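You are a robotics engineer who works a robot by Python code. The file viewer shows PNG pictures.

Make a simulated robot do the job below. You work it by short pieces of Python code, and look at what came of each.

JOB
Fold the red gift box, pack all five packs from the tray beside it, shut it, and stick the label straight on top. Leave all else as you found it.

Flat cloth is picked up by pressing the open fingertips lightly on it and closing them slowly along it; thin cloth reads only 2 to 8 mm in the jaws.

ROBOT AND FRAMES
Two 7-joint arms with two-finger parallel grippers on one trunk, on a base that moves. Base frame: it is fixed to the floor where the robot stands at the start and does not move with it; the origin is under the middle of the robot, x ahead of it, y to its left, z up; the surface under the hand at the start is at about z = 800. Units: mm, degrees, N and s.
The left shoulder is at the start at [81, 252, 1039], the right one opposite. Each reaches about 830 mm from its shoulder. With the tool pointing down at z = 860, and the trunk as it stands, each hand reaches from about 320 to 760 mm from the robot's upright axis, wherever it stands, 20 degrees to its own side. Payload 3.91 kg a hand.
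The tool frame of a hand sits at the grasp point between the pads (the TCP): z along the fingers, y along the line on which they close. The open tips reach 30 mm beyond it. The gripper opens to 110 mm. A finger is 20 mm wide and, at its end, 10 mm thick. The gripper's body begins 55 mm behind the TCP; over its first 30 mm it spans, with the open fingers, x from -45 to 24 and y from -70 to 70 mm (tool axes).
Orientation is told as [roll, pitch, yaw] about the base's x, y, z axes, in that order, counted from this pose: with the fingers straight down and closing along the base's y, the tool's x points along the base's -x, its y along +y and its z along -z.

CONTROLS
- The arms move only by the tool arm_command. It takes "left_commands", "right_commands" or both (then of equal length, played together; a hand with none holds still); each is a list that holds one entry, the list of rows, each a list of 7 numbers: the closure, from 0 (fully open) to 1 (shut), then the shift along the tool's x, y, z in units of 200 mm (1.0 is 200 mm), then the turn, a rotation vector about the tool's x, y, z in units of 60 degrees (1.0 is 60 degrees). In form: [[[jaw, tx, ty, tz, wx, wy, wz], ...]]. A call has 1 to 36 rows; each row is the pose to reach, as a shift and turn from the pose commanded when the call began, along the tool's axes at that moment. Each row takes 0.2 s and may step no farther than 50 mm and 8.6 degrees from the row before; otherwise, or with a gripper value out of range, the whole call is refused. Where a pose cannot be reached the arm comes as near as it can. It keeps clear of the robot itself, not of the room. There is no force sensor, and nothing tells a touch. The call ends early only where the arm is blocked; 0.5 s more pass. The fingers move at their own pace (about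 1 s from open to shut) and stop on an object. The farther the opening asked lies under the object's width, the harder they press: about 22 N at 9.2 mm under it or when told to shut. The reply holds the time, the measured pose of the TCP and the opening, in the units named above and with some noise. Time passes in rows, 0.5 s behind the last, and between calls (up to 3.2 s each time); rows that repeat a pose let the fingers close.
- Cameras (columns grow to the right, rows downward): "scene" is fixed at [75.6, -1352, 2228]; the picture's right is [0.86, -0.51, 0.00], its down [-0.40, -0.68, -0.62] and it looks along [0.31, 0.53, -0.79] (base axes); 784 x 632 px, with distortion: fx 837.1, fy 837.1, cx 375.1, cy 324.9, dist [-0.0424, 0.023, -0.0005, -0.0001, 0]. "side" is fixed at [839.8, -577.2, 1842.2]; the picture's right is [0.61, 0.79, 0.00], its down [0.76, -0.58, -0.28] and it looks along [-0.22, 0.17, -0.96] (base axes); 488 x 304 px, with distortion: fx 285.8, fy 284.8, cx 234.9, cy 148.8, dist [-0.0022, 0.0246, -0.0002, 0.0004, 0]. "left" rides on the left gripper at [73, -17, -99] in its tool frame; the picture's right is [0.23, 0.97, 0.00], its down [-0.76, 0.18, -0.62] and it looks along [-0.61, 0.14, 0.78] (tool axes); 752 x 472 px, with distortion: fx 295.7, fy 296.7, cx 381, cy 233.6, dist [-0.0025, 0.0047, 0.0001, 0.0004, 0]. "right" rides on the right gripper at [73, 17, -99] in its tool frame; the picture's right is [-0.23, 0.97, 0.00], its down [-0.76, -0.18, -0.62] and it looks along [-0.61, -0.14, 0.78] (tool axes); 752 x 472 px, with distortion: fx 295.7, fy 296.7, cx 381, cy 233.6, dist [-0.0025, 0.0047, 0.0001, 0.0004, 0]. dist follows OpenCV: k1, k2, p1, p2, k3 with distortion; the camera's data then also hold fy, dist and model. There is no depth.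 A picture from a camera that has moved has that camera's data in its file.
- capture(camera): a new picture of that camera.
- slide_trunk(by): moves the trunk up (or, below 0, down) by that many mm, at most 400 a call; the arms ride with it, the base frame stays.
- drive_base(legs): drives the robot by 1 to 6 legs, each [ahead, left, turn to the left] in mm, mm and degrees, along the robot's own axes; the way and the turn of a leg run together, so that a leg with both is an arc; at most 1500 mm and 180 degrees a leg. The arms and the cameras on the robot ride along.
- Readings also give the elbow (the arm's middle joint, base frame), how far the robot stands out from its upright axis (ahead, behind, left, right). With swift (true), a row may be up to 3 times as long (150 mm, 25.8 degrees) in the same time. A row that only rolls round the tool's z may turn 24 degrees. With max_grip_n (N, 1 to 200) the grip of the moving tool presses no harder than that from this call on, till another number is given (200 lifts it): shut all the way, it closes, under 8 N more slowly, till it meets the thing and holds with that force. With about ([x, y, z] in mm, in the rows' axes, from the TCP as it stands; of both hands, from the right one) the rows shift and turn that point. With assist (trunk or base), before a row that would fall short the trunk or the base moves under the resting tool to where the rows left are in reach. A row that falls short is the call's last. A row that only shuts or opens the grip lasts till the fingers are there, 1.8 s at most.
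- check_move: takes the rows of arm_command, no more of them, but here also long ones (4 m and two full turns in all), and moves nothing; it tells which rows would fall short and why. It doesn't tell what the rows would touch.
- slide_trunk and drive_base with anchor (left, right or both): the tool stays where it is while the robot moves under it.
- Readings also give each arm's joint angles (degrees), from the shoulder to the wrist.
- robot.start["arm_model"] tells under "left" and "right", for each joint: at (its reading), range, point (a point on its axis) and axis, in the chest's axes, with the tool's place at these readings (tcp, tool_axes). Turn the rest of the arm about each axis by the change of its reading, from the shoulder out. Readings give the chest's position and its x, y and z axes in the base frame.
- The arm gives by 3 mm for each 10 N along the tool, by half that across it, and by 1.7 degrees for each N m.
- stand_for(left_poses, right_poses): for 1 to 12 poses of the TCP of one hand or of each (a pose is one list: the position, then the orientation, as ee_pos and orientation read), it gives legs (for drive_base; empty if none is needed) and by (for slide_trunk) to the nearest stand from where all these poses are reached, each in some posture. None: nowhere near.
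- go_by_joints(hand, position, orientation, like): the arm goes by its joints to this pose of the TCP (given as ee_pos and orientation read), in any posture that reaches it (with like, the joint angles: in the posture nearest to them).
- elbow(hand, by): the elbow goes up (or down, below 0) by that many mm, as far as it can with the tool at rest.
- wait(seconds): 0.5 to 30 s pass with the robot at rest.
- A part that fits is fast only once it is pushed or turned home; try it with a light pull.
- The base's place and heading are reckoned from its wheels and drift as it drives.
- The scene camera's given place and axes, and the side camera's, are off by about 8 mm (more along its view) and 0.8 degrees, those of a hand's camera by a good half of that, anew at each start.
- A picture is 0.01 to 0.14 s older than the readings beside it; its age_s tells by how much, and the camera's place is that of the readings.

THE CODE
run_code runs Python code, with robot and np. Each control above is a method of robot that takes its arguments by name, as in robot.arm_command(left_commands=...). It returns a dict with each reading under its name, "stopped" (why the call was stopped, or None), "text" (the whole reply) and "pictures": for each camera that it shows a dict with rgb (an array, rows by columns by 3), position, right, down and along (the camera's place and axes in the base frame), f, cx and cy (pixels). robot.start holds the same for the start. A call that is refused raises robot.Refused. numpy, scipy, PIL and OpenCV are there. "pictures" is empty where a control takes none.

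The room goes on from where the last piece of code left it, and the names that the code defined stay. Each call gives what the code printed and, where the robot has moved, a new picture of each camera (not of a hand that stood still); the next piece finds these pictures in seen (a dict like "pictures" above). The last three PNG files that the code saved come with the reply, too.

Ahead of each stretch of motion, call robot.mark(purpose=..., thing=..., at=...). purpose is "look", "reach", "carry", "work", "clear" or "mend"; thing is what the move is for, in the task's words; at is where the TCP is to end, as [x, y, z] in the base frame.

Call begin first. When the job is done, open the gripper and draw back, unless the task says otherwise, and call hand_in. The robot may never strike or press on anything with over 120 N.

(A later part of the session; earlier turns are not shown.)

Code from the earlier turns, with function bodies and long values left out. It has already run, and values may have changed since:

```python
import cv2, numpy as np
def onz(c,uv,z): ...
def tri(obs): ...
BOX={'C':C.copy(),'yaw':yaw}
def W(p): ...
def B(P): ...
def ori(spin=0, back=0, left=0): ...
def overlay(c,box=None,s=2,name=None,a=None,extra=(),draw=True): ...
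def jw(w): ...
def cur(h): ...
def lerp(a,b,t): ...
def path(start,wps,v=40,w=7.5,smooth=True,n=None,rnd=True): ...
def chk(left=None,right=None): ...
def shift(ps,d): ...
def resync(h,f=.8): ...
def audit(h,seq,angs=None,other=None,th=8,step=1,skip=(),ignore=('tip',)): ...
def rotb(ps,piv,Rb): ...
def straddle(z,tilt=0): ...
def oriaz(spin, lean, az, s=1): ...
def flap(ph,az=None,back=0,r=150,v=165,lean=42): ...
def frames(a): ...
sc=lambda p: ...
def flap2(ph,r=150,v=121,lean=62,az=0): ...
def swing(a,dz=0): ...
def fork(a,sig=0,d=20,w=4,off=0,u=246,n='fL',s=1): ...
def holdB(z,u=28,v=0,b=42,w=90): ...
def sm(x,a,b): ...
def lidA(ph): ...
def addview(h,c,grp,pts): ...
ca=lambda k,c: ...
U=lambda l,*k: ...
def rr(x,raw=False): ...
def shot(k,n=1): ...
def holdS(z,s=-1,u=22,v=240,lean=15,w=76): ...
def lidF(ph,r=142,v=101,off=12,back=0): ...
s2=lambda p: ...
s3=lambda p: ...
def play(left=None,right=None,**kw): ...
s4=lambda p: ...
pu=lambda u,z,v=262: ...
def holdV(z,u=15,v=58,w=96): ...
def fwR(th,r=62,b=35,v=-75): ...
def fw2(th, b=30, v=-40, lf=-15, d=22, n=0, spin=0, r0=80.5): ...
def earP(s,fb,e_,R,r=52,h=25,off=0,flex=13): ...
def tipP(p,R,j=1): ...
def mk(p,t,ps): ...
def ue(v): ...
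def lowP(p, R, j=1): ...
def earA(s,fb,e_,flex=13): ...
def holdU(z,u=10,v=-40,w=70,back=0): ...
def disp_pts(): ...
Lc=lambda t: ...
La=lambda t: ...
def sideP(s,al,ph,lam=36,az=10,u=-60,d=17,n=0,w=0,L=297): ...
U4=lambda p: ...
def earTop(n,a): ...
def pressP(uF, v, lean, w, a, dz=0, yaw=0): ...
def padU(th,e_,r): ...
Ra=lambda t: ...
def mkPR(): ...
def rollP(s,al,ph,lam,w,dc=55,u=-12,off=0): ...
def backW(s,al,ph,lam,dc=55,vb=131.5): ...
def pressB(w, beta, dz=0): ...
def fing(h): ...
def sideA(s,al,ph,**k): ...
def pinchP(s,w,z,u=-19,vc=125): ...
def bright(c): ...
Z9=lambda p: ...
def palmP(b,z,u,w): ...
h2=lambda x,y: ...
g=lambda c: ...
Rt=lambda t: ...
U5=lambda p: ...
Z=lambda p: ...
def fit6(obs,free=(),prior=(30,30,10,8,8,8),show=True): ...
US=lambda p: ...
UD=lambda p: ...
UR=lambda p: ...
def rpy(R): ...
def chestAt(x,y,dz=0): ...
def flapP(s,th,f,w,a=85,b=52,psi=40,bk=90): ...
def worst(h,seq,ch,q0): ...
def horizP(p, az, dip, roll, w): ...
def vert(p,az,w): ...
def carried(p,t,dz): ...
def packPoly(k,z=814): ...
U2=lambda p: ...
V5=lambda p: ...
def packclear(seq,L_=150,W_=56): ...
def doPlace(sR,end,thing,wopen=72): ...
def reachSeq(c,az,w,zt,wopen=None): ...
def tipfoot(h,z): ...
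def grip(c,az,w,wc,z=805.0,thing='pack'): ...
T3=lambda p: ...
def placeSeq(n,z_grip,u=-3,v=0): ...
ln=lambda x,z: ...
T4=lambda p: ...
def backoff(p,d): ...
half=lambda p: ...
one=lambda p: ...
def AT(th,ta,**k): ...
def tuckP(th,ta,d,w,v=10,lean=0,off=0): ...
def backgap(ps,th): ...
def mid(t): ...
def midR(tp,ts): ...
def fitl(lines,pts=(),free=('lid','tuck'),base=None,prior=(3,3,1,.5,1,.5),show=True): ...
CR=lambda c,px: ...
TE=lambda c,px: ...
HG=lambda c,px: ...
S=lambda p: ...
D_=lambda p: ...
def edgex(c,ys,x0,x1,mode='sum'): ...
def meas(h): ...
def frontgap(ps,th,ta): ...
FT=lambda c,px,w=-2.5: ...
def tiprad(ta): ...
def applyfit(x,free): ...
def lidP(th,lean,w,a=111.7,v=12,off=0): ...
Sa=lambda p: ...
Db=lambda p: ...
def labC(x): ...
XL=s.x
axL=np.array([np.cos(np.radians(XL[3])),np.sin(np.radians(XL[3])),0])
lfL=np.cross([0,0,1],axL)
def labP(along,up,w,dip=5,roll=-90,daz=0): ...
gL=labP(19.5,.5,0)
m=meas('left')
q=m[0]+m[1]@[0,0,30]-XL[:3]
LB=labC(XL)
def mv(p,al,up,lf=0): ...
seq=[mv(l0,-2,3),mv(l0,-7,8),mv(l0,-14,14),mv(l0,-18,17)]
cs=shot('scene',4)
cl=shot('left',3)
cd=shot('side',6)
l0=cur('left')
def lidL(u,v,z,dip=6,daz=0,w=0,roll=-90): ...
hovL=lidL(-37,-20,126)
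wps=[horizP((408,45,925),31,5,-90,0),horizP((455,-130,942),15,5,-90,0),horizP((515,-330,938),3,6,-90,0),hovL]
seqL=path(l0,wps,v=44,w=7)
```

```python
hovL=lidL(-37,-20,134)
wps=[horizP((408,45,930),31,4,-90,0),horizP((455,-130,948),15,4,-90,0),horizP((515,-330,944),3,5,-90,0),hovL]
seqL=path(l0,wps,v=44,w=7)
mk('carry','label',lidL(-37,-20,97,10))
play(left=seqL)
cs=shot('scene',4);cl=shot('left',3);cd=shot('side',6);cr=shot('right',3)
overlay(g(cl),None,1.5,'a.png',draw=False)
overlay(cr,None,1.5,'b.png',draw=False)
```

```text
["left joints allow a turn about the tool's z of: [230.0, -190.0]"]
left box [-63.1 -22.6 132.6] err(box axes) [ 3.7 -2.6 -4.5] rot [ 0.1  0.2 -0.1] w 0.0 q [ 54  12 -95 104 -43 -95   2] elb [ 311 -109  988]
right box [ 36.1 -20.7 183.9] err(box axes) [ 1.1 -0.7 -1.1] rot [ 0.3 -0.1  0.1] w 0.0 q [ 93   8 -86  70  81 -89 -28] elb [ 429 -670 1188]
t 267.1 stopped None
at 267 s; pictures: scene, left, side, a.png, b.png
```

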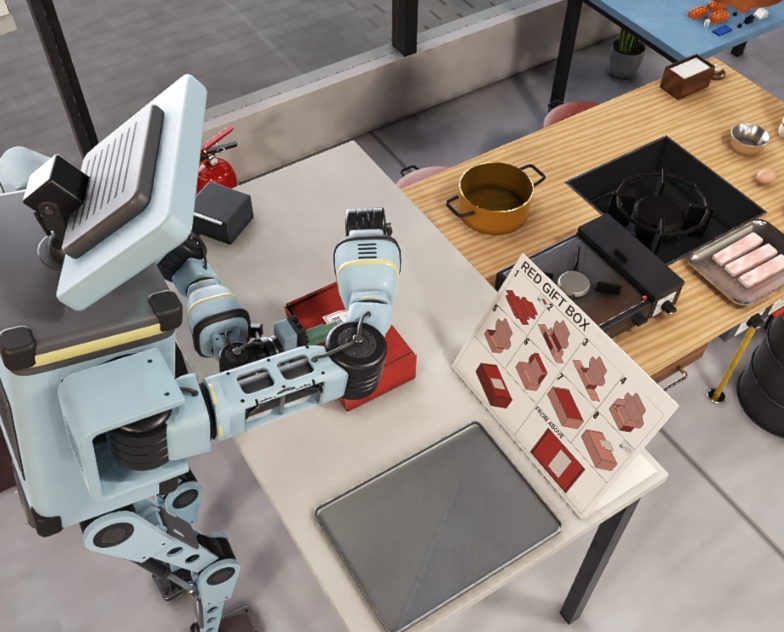

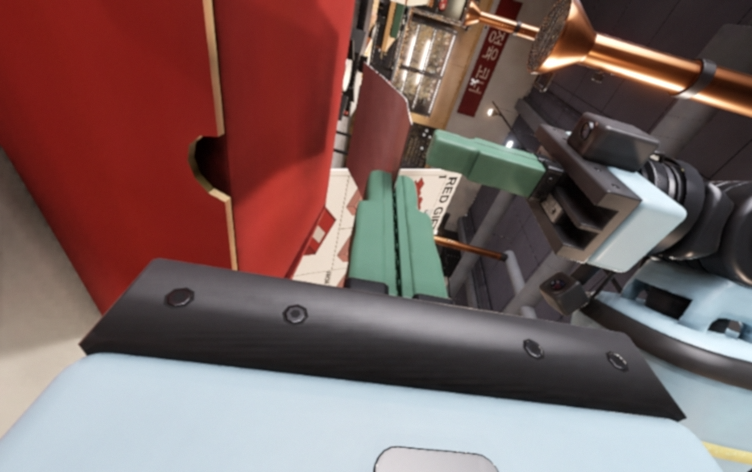

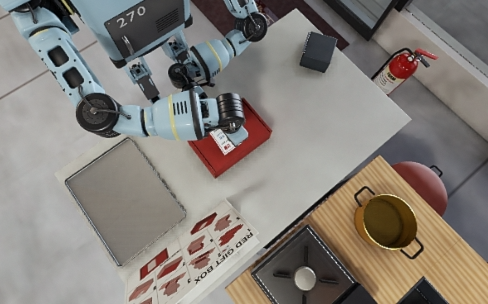

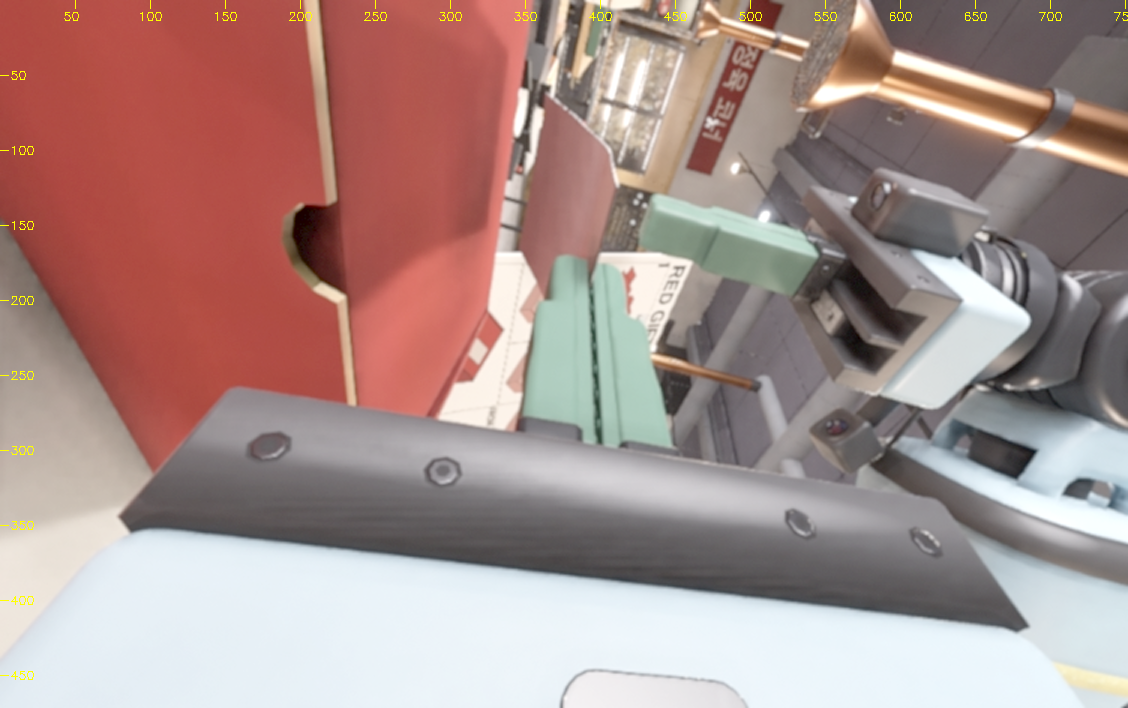

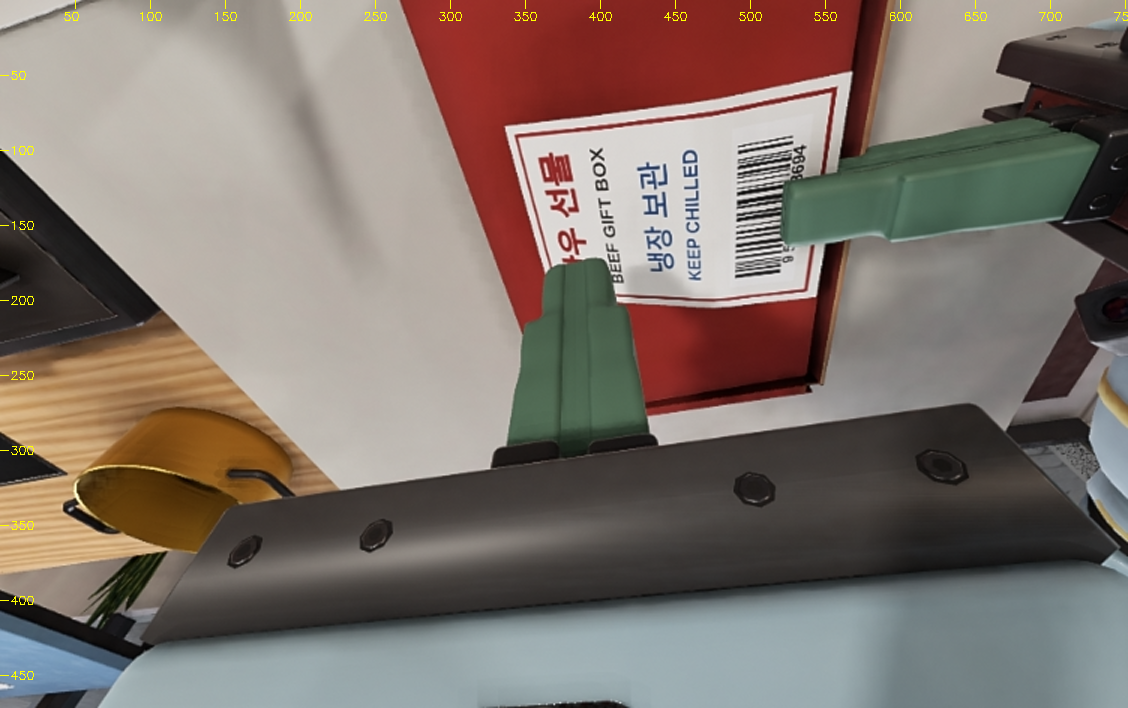

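```python
def edgeline(c,p,q,n=14,half=4,ch='g'):
    from scipy.ndimage import map_coordinates
    im=c['rgb'].astype(float);im={'g':im[...,1],'r':im[...,0],'s':im.sum(2)}[ch]
    p=np.array(p,float);q=np.array(q,float);d=(q-p)/np.linalg.norm(q-p);nn=np.array([-d[1],d[0]]);out=[]
    ts=np.arange(-half,half+.01,.25)
    for t in np.linspace(0,1,n):
        o=p+(q-p)*t;pr=np.mean([map_coordinates(im,(o+k*d+ts[:,None]*nn).T[::-1],order=1,mode='nearest') for k in (-1,0,1)],0)
        gr=np.abs(np.gradient(pr));i=np.argmax(gr);sl=slice(max(i-4,0),i+5);out.append(o+nn*(gr[sl]@ts[sl]/gr[sl].sum()))
    return np.array(out)
def lz(c,px,z,name):
    P=np.array([B(np.ravel(onz(c,p,BOX['C'][2]+z))) for p in px])
    if np.ptp(P[:,1])>np.ptp(P[:,0]):
        k=np.polyfit(P[:,1],P[:,0],1);print(name,'u(v=-20)=%.1f'%np.polyval(k,-20),'yaw %.2f'%-np.degrees(np.arctan(k[0])),'rms %.2f'%np.std(P[:,0]-np.polyval(k,P[:,1])),'v',P[[0,-1],1].round(1))
    else:
        k=np.polyfit(P[:,0],P[:,1],1);print(name,'v(u=0)=%.1f'%np.polyval(k,0),'yaw %.2f'%np.degrees(np.arctan(k[0])),'rms %.2f'%np.std(P[:,1]-np.polyval(k,P[:,0])),'u',P[[0,-1],0].round(1))
m=meas('left');print('tips',B(m[0]+30*m[1][:,2]).round(1),'az',np.degrees(np.arctan2(m[1][1,2],m[1][0,2]))-BOX['yaw'],'roll',np.degrees(np.arcsin(m[1][2,0])))
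lz(cr,edgeline(cr,(268,3),(346,214)),81.5,'hinge');lz(cr,edgeline(cr,(574,3),(567,45),ch='r',half=3).tolist()+edgeline(cr,(545,203),(539,247),ch='r',half=3).tolist(),81.5,'crease')
lz(cr,edgeline(cr,(433,268),(535,252),ch='r',half=3),81.5,'lid left edge')
lz(cr,edgeline(cr,(566,53),(559,102)).tolist()+edgeline(cr,(549,166),(545,194)).tolist(),131.5,'label near')
for z in (96,100,104): lz(cr,edgeline(cr,(338,88),(361,172)),z,'label far %d'%z)
lz(cr,edgeline(cr,(562,49),(500,62)),130,'label right near');lz(cr,edgeline(cr,(540,198),(490,204)),130,'label left near')
P=tri([(cr,(337,84)),(cl,(346,166))]) if 0 else None
for nm,p in [('A',(567.5,48)),('B',(544,198))]: print(nm,B(np.ravel(onz(cr,p,BOX['C'][2]+131.5))).round(1))
```

```text
tips [-33.3 -22.6 129.4] az -0.04970788864553344 roll 0.10000000000000916
hinge u(v=-20)=82.4 yaw -0.18 rms 0.03 v [-103.6   35.8]
crease u(v=-20)=-74.5 yaw -0.17 rms 0.09 v [-67.9 106.7]
lid left edge v(u=0)=111.9 yaw 1.61 rms 0.16 u [ 19.4 -72.1]
label near u(v=-20)=-50.2 yaw -0.93 rms 0.07 v [-57.4  13.9]
label far 96 u(v=-20)=57.2 yaw -1.10 rms 0.07 v [-59.1  -5.3]
label far 100 u(v=-20)=56.4 yaw -1.10 rms 0.07 v [-59.8  -7.3]
label far 104 u(v=-20)=55.7 yaw -1.10 rms 0.07 v [-60.6  -9.2]
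label right near v(u=0)=-61.3 yaw -2.20 rms 0.04 u [-49.  -23.4]
label left near v(u=0)=13.1 yaw -4.91 rms 0.08 u [-48.2 -19.6]
A [-50.6 -59.3 131.5]
B [-49.7  16.7 131.5]
at 267 s; pictures: none, as the robot has not moved
```

```python
resync('left',.9);resync('right',.8)
seqL=[lidL(-32,-22,121,6,.8),lidL(-31,-21.8,112,6.5,.85),lidL(-34,-21.8,104,8.5,.85),lidL(-36.3,-21.8,98,10.5,.85),lidL(-37,-21.8,96,11,.85)]
r0=cur('right');pr=tipP((42,-20.5,112),ori(90),1.0)
seqR=[lerp(r0,pr,t) for t in (.1,.35,.62,.88,1)]
mk('carry','label',seqL[-1])
play(left=seqL,right=seqR)
cl=shot('left',3);cd=shot('side',6);cr=shot('right',3)
m=meas('left');print('tips',B(m[0]+30*m[1][:,2]).round(1),'az',np.degrees(np.arctan2(m[1][1,2],m[1][0,2]))-BOX['yaw'])
overlay(g(cl),(200,0,560,300),3,'a.png',draw=False)
overlay(cr,None,1.5,'b.png',draw=False)
```

```text
["left joints allow a turn about the tool's z of: [230.0, -190.0]", "right joints allow a turn about the tool's z of: [230.0, -140.0]"]
left box [-68.2 -20.8 103.2] err(box axes) [-1.8  1.4  1.5] rot [-0.1 -0.1  0.1] w 0.0 q [ 52  11 -95 102 -40 -94   4] elb [ 304 -113  983]
right box [ 43.1 -19.5 141.6] err(box axes) [ 1.1  1.  -0.4] rot [ 0.3 -0.1  0.2] w 0.0 q [ 90   7 -89  66  79 -84 -31] elb [ 426 -662 1169]
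t 268.4 stopped None
tips [-38.7 -20.4  97.6] az 0.9201716863337953
at 268 s; pictures: scene, right, left, side, a.png, b.png
```

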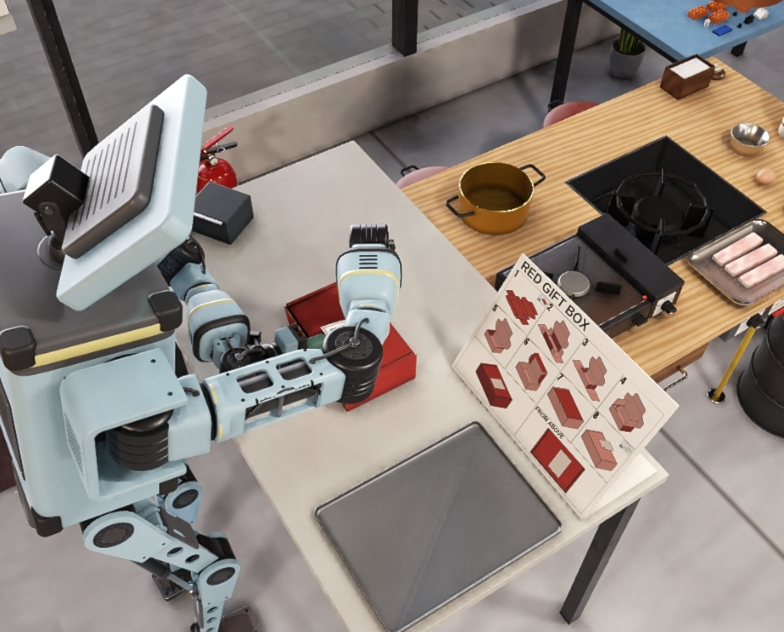

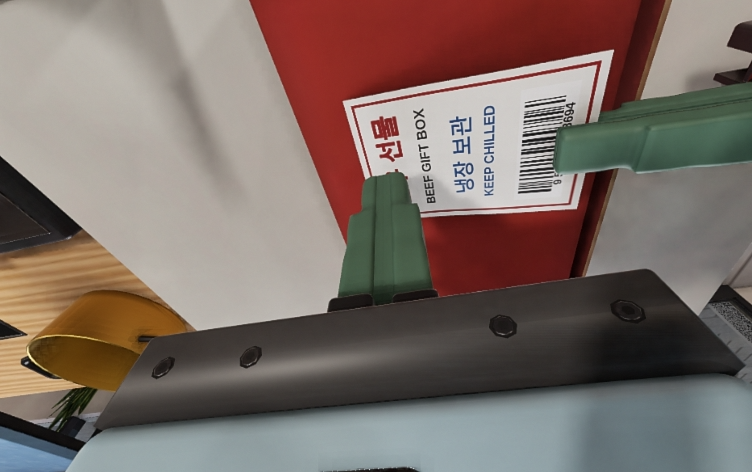

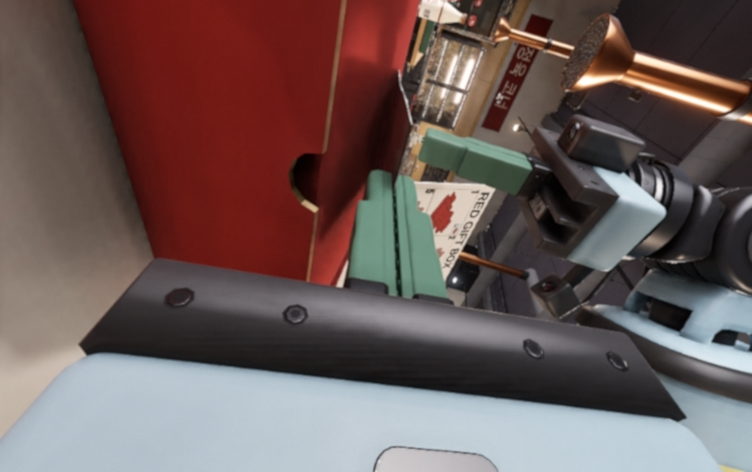

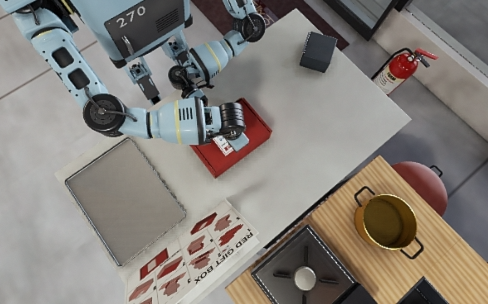

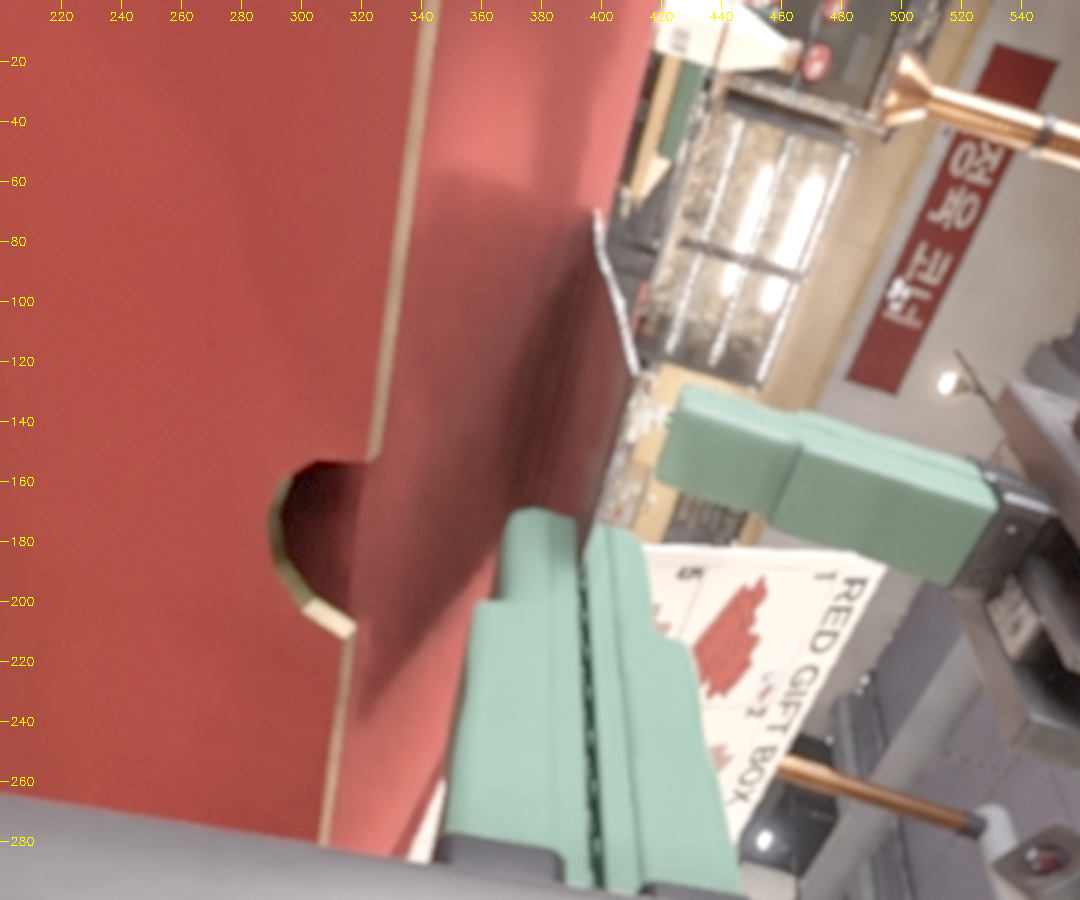

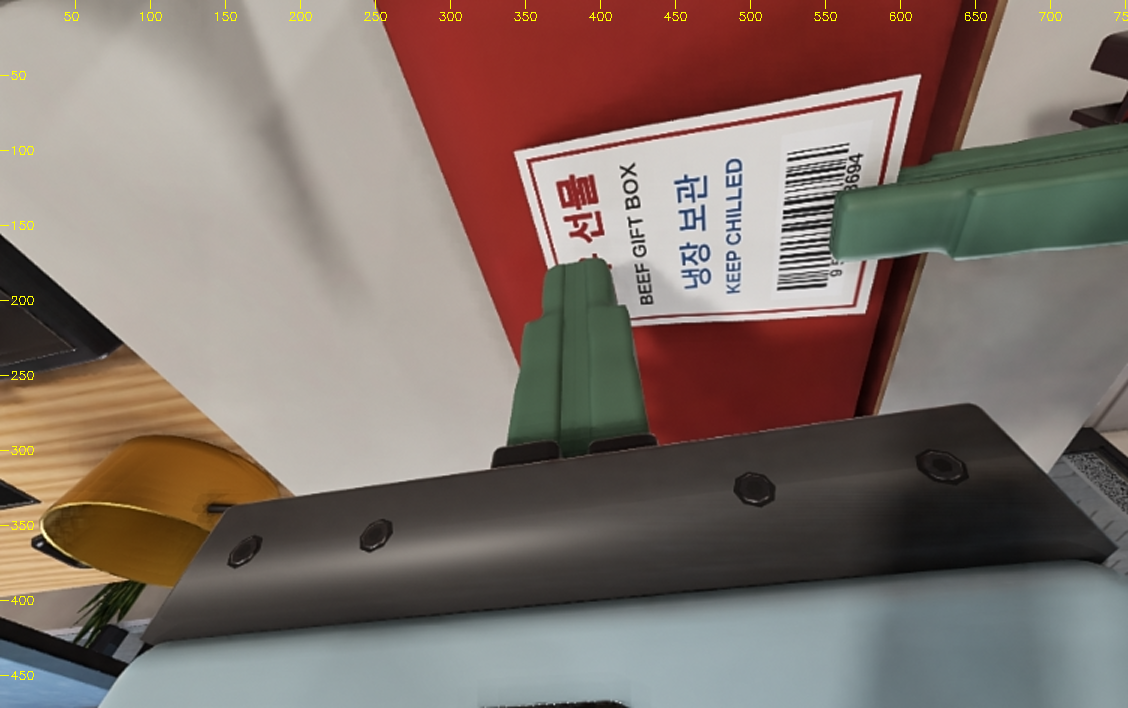

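```python
lz(cr,edgeline(cr,(251,3),(345,240)),81.5,'hinge');lz(cr,edgeline(cr,(639,3),(617,85),ch='r',half=3).tolist()+edgeline(cr,(591,185),(570,272),ch='r',half=3).tolist(),81.5,'crease')
lz(cr,edgeline(cr,(612,55),(601,108)).tolist()+edgeline(cr,(585,180),(578,204)).tolist(),100.8,'label near')
lz(cr,edgeline(cr,(345,104),(365,174)),81.5,'label far')
lz(cr,edgeline(cr,(348,99),(390,90)),81.7,'label right far')
# lid height from both hand cameras
e_h=edgeline(cr,(251,3),(345,240),n=4);e_c=np.vstack([edgeline(cr,(639,3),(617,85),ch='r',half=3,n=2),edgeline(cr,(591,185),(570,272),ch='r',half=3,n=2)])
lines=[HG(cr,e_h),CR(cr,e_c),(cl,'lid',(320,-100,-2.5),(320,100,-2.5),[(322,160),(318,205)]),HG(cl,[(417,12),(403,66)]),FT(cl,[(340,3),(323,148),(314,218),(306,280)]),FT(cr,edgeline(cr,(668,3),(646,85),half=4,n=2))]
x=fitl(lines,[(cl,'F',(-162,11,-2.5),(323,152)),(cl,'F',(-162,-11,-2.5),(315,213))],('lid','Bk','F'),AT(0,90),prior=(2,2,.5,1,.3,.5))
print(180-x[6]-x[7])
```

```text
hinge u(v=-20)=80.8 yaw -0.15 rms 0.04 v [-102.9   27.4]
crease u(v=-20)=-73.7 yaw -0.20 rms 0.06 v [-67.5  92.7]
label near u(v=-20)=-56.1 yaw -0.17 rms 0.06 v [-55.9  14.4]
label far u(v=-20)=53.8 yaw 2.31 rms 1.13 v [-56.9 -17.8]
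label right far v(u=0)=-56.6 yaw -2.22 rms 0.04 u [52.1 31.3]
du,dv,dyaw,dz,pitch,roll [ 0.1 -0.5 -0.1 -0.3 -0.1  0.1] {'lid': 91.3, 'Bk': 90.0, 'F': 86.5} res [-0.2 -0.1 -0.1 -0.1  0.   0.2  0.2  0.2 -0.4  0.7  0.3  0.  -0.4  0.1
 -0.1 -0.3  0.2  0.2 -0.5  0.3 -0.  -0.7]
-1.2810291493959767
at 268 s; pictures: none, as the robot has not moved
```

```python
resync('right',.8)
def pressP(u,v,z,w=0,spin=90): return tipP((u,v,z),ori(spin),jw(w))
seqR=[pressP(40.5,-20,98),pressP(40,-20,85),pressP(40,-20,79.5),pressP(40,-20,77.2)]
mk('work','label',seqR[-1])
play(right=seqR)
print('tip z',B(meas('right')[0])[2]-30)
cl=shot('left',3);cr=shot('right',3)
overlay(g(cl),(200,0,560,300),3,'a.png',draw=False)
overlay(cr,None,1.5,'b.png',draw=False)
```

```text
["right joints allow a turn about the tool's z of: [210.0, -140.0]"]
left box [-66.9 -20.9 104.8] err(box axes) [-0.5  1.3  3.1] rot [0.1 0.  0.1] w 0.0 q [ 52  11 -95 101 -40 -94   4] elb [ 304 -113  983]
right box [ 38.2 -21.1 108.3] err(box axes) [-1.8 -1.1  1.1] rot [-0.1 -0.   0.1] w 0.0 q [ 88   6 -90  64  77 -82 -32] elb [ 422 -656 1154]
t 269.3 stopped None
tip z 78.33926644190387
at 269 s; pictures: scene, right, side, a.png, b.png
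```

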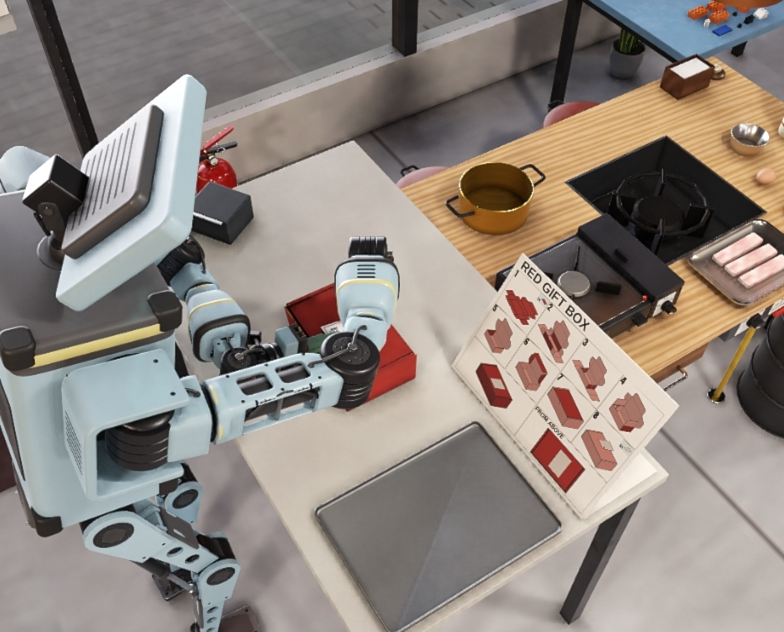

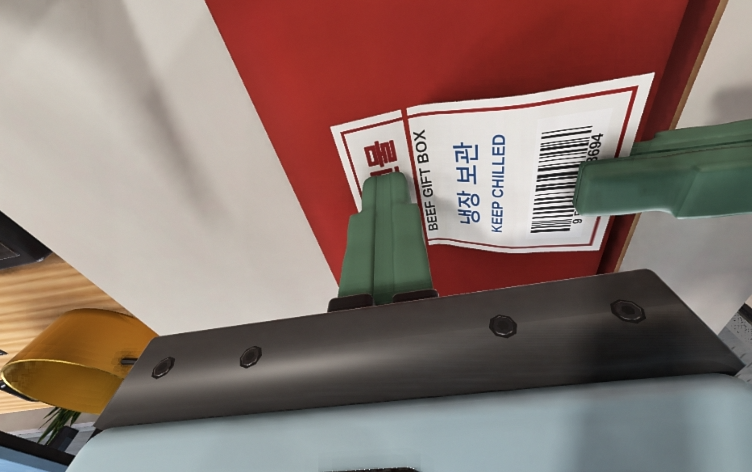

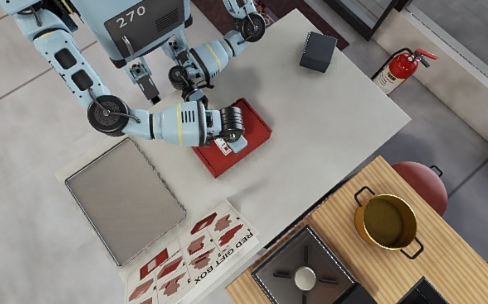

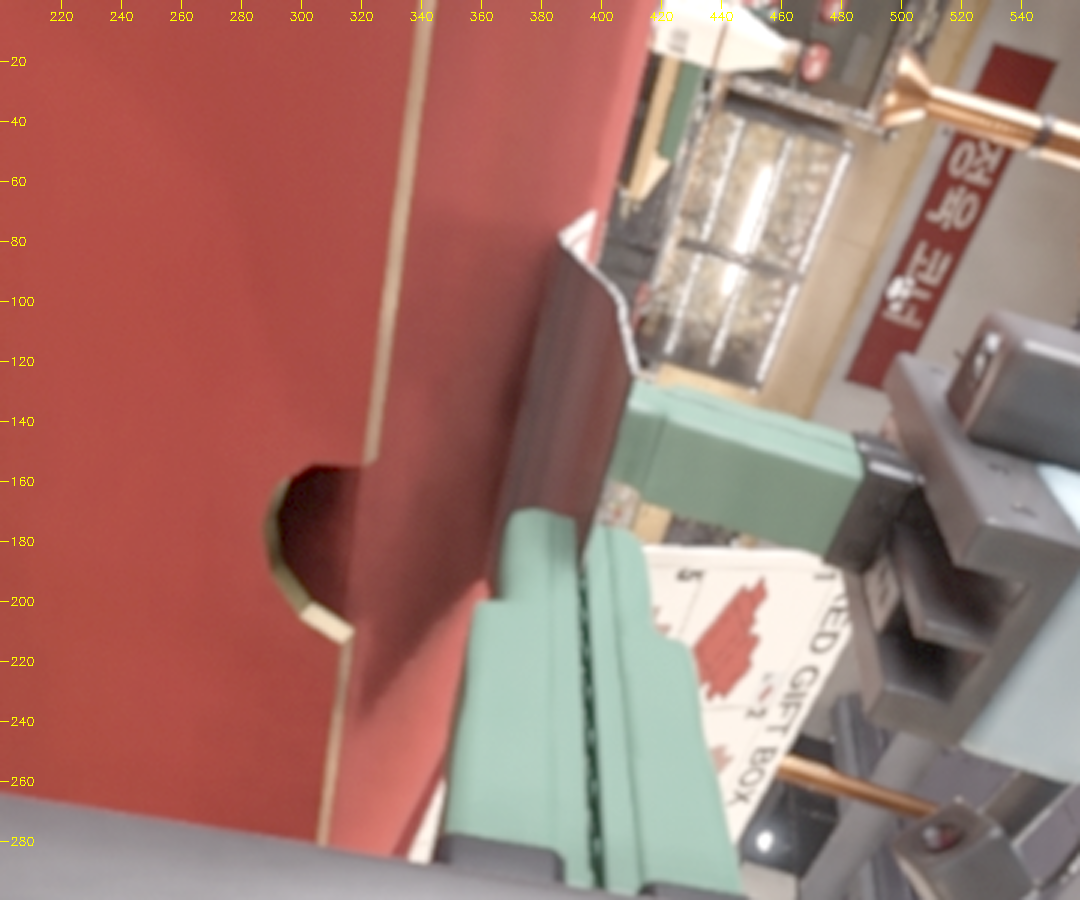

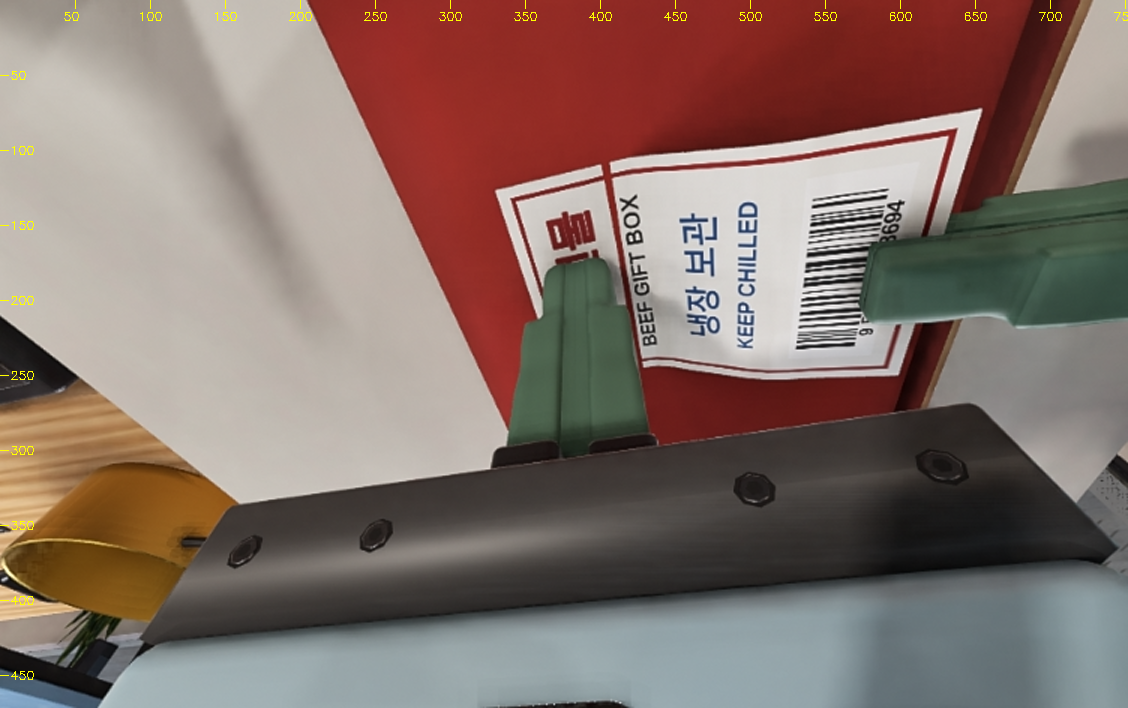

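```python
l0=cur('left');lo=(l0[0],l0[1],jw(10))
w1=shift(lo,(-38,0,1))
end=lidL(-115,190,160,11,8,30)
wps=[w1,lidL(-100,50,122,11,3,20),end]
seqL=[lo,shift(lo,(-12,0,0)),shift(lo,(-28,0,0))]+path(shift(lo,(-28,0,0)),[shift(lo,(-44,4,4))]+wps[1:],v=44)
chk(left=seqL);audit('left',seqL,[AT(-1.3,90)]*40,other=cur('right'),th=8,ignore=())
mk('clear','label',end)
play(left=seqL)
cl=shot('left',3);cr=shot('right',3)
overlay(cr,None,1.5,'b.png',draw=False)
```

```text
10 rows: every row is in reach
0 ik 0.0 32 elz 941 {'fin-:F': 4.9, 'tip-:lid': 5.6, 'fin-:lid': 6.0, 'fin-:tuck': 7.9, 'zmin': 43.5, 'fore': 131}
1 ik 0.0 32 elz 925 {'fin-:F': 2.6, 'tip-:lid': 6.0, 'fin-:lid': 6.4, 'fin-:tuck': 6.4, 'zmin': 43.5, 'fore': 148}
2 ik 0.0 31 elz 916 {'tip-:F': 5.1, 'tip-:lid': 6.2, 'zmin': 43.5, 'fore': 167}
3 ik 0.0 32 elz 912 {'tip-:F': 7.7, 'zmin': 49.9, 'fore': 186}
4 ik 0.0 29 elz 911 {'zmin': 61.7, 'fore': 202}
5 ik 0.0 22 elz 914 {'zmin': 72.7, 'fore': 214}
6 ik 0.0 17 elz 922 {'zmin': 83.1, 'fore': 225}
7 ik 0.1 12 elz 933 {'zmin': 93.2, 'fore': 239}
8 ik 0.2 7 elz 948 {'zmin': 103.4, 'fore': 256}
9 ik 0.4 5 elz 955 {'zmin': 107.5, 'fore': 264}
["left joints allow a turn about the tool's z of: [180.0, -200.0]"]
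left box [-146.6  187.6  170.2] err(box axes) [-2.4  1.7  4.5] rot [-0.   0.1  0.2] w 29.1 q [ 41  47 -88 140 -49 -99  -2] elb [ 213   73 1021]
right box [ 38.3 -21.1 108.2] err(box axes) [-1.7 -1.1  1. ] rot [-0.  -0.1 -0.3] w 0.0 q [ 88   6 -90  64  77 -82 -31] elb [ 419 -658 1150]
t 272.2 stopped None
at 272 s; pictures: scene, left, side, b.png
```

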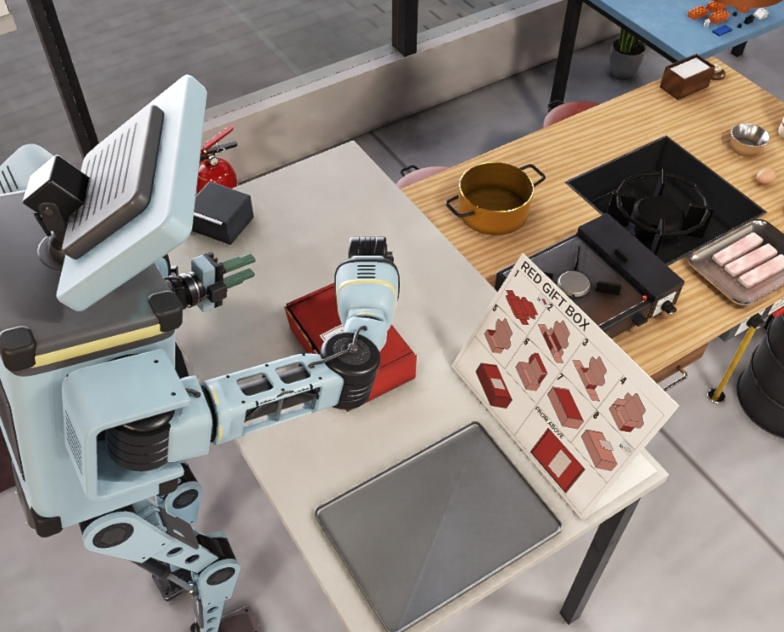

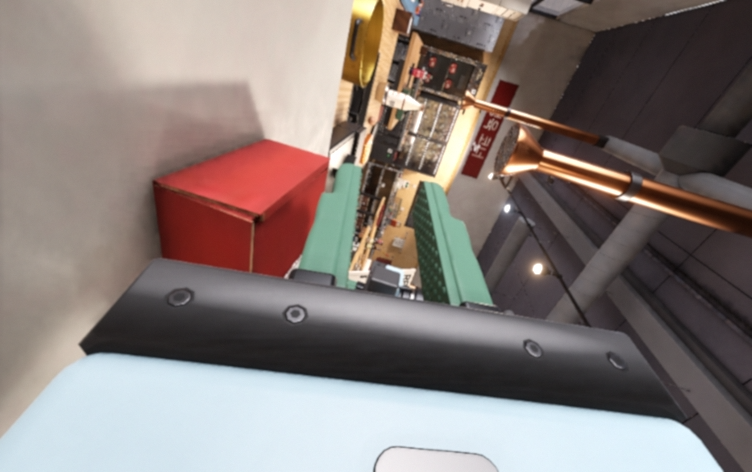

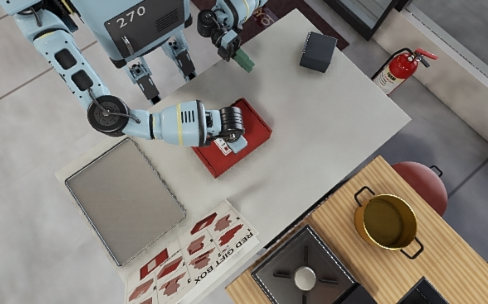

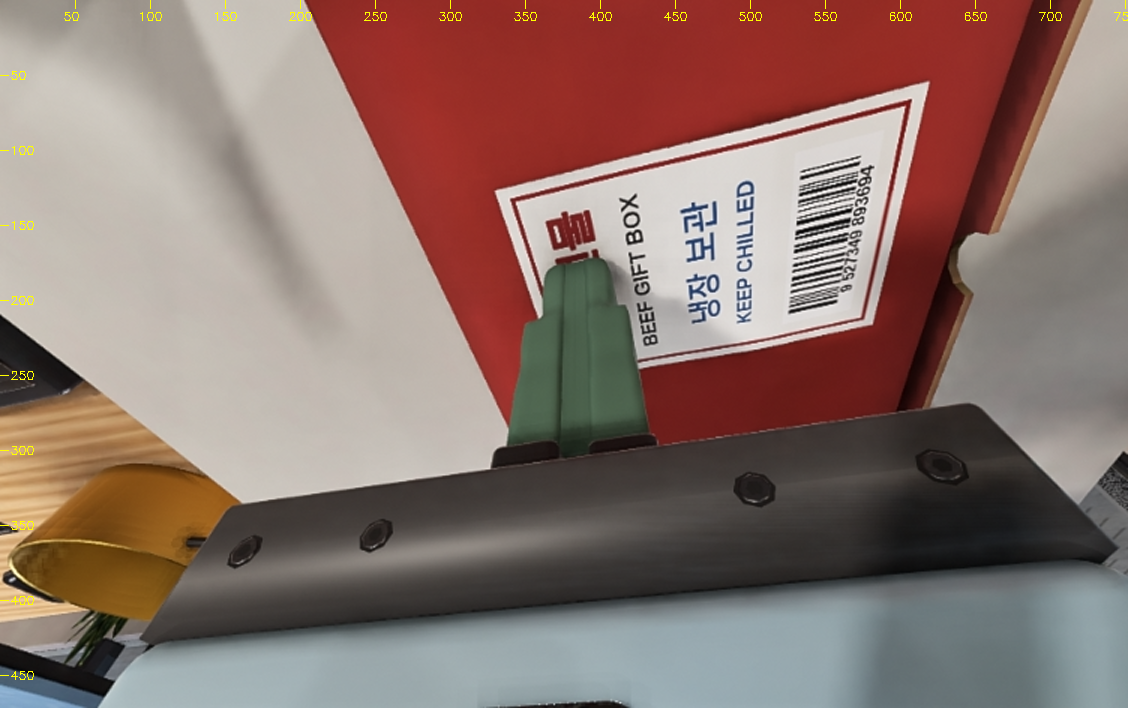

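```python
mk('work','label',pressP(-41,-20,73))
u0=40
for i,(u,z) in enumerate([(18.5,74.8),(-6.5,74.0),(-40,72.8)]):
    seq=([pressP(u0,-20,75.3)]*2 if i==0 else [])+[pressP(u0,-20,86),pressP((u0+3*u)/4,-20,88),pressP(u,-20,82),pressP(u,-20,z)]
    play(right=seq);print('tip',(B(meas('right')[0])-[0,0,30]).round(1),'cmd',z)
    u0=u
    c=shot('right',2);overlay(c,(150,0,700,330),1.6,'abc'[i]+'.png',draw=False)
```

```text
["right joints allow a turn about the tool's z of: [230.0, -140.0]"]
left box [-146.7  187.4  170.2] err(box axes) [-2.5  1.5  4.5] rot [-0.   0.2  0.2] w 29.1 q [ 41  47 -88 140 -50 -99  -2] elb [ 213   73 1021]
right box [ 17.2 -18.8 108.6] err(box axes) [-1.3  1.2  3.8] rot [-0.1 -0.4 -0.5] w 0.0 q [ 87   8 -90  71  76 -83 -26] elb [ 420 -671 1150]
t 273.7 stopped None
tip [ 17.2 -18.8  78.6] cmd 74.8
["right joints allow a turn about the tool's z of: [200.0, -150.0]"]
left box [-147.1  187.3  169.7] err(box axes) [-2.9  1.4  4. ] rot [-0.   0.2  0.1] w 29.1 q [ 41  47 -88 140 -49 -99  -2] elb [ 215   73 1017]
right box [ -6.8 -19.3 106.7] err(box axes) [-0.3  0.7  2.7] rot [-0.2 -0.3 -0.6] w 0.0 q [ 87  11 -92  78  76 -83 -22] elb [ 420 -683 1147]
t 275.0 stopped None
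tip [ -6.8 -19.3  76.7] cmd 74.0
["right joints allow a turn about the tool's z of: [210.0, -150.0]"]
left box [-147.   186.5  167.9] err(box axes) [-2.9  0.6  2.2] rot [-0.   0.2  0.2] w 29.1 q [ 41  47 -88 140 -49 -99  -2] elb [ 215   73 1017]
right box [-39.2 -18.3 107.5] err(box axes) [0.8 1.7 4.7] rot [-0.1 -0.4 -0.5] w 0.0 q [ 86  13 -92  86  74 -84 -15] elb [ 418 -698 1142]
t 276.2 stopped None
tip [-39.2 -18.3  77.5] cmd 72.8
at 276 s; pictures: scene, right, side, a.png, b.png, c.png
```

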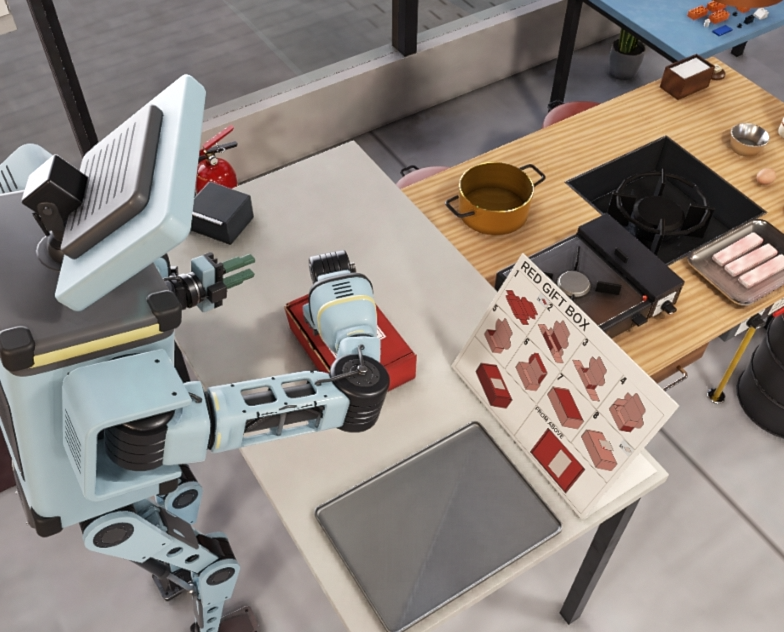

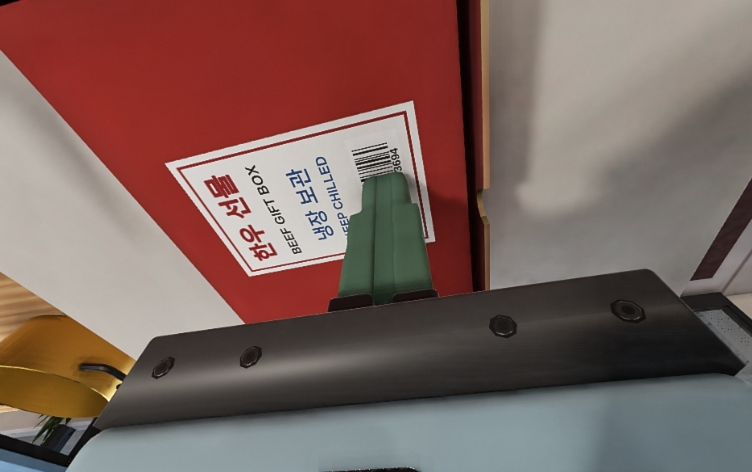

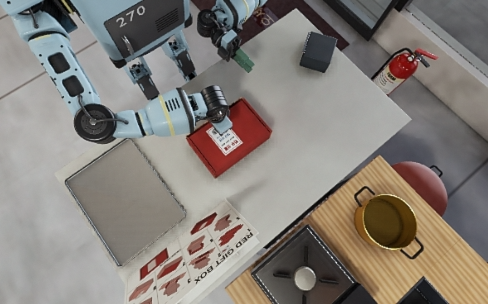

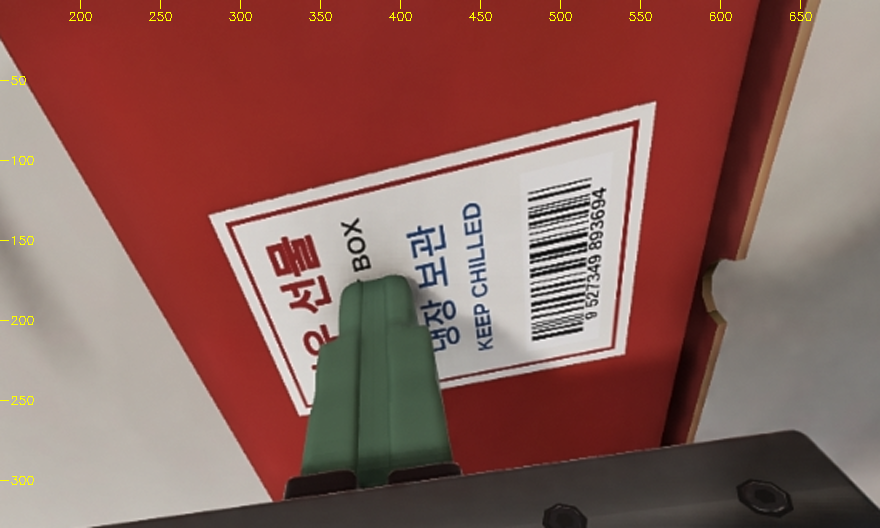

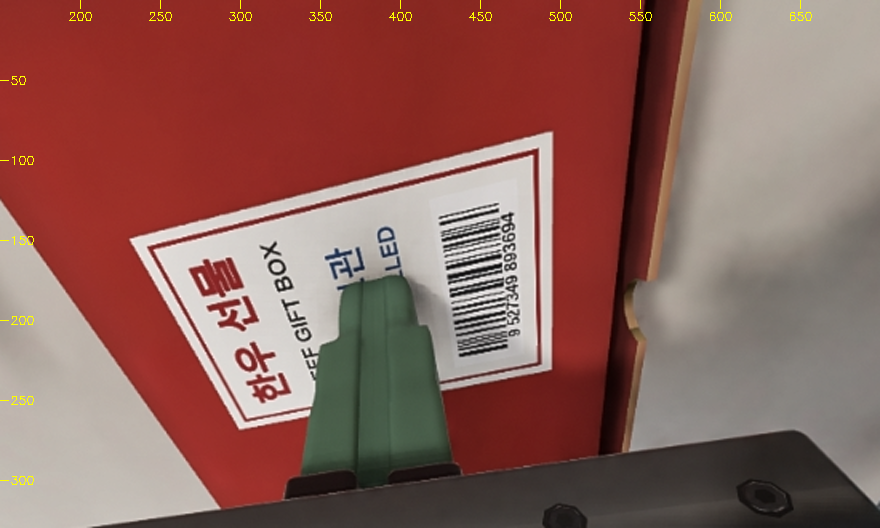

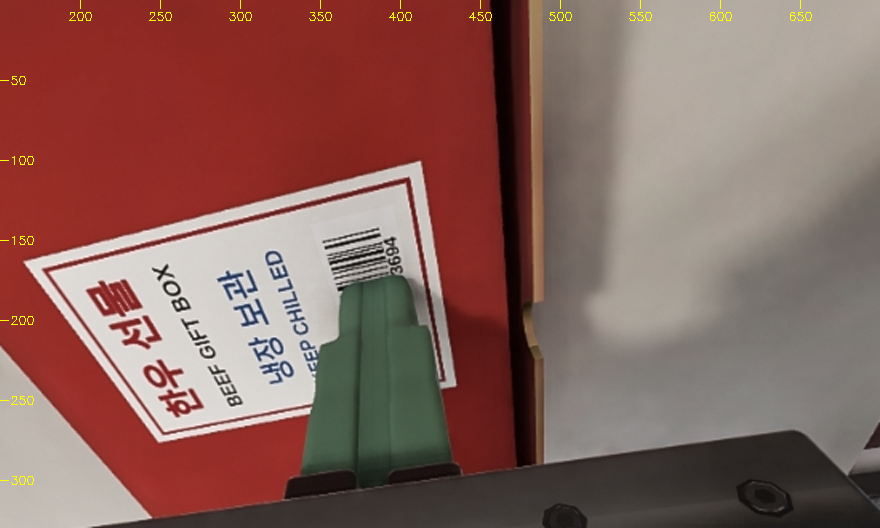

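```python
r0=cur('right');end=tipP((-60,-205,225),ori(90),0.0)
seqR=path(r0,[shift(r0,(0,0,40)),end],v=42)
seqR=[(p[0],p[1],1.0 if i<1 else p[2]) for i,p in enumerate(seqR)]
l0=cur('left')
chk(right=seqR)
mk('clear','gift box',end)
play(left=[(l0[0],l0[1],l0[2]*max(0,1-(i+1)/5)) for i in range(len(seqR))],right=seqR)
cs=shot('scene',6);cr=shot('right',3);cd=shot('side',6)
overlay(cr,(200,0,620,330),2.6,'a.png',draw=False)
overlay(g(cs),(260,250,440,430),6,'b.png',draw=False)
overlay(g(cd),(170,80,290,190),8,'c.png',draw=False)
```

```text
8 rows: every row is in reach
["left joints allow a turn about the tool's z of: [180.0, -200.0]", "right joints allow a turn about the tool's z of: [190.0, -140.0]"]
left box [-146.6  187.2  168.9] err(box axes) [-2.4  1.3  3.2] rot [-0.   0.2  0.1] w 110.2 q [ 41  47 -88 140 -50 -99  -2] elb [ 212   73 1019]
right box [ -64.  -205.7  253.9] err(box axes) [-4.  -0.7 -1.1] rot [ 0.1 -0.3 -0.4] w 109.4 q [ 98  46 -83 113  88 -95 -23] elb [ 355 -870 1222]
t 278.1 stopped None
at 278 s; pictures: scene, right, left, side, a.png, b.png, c.png
```

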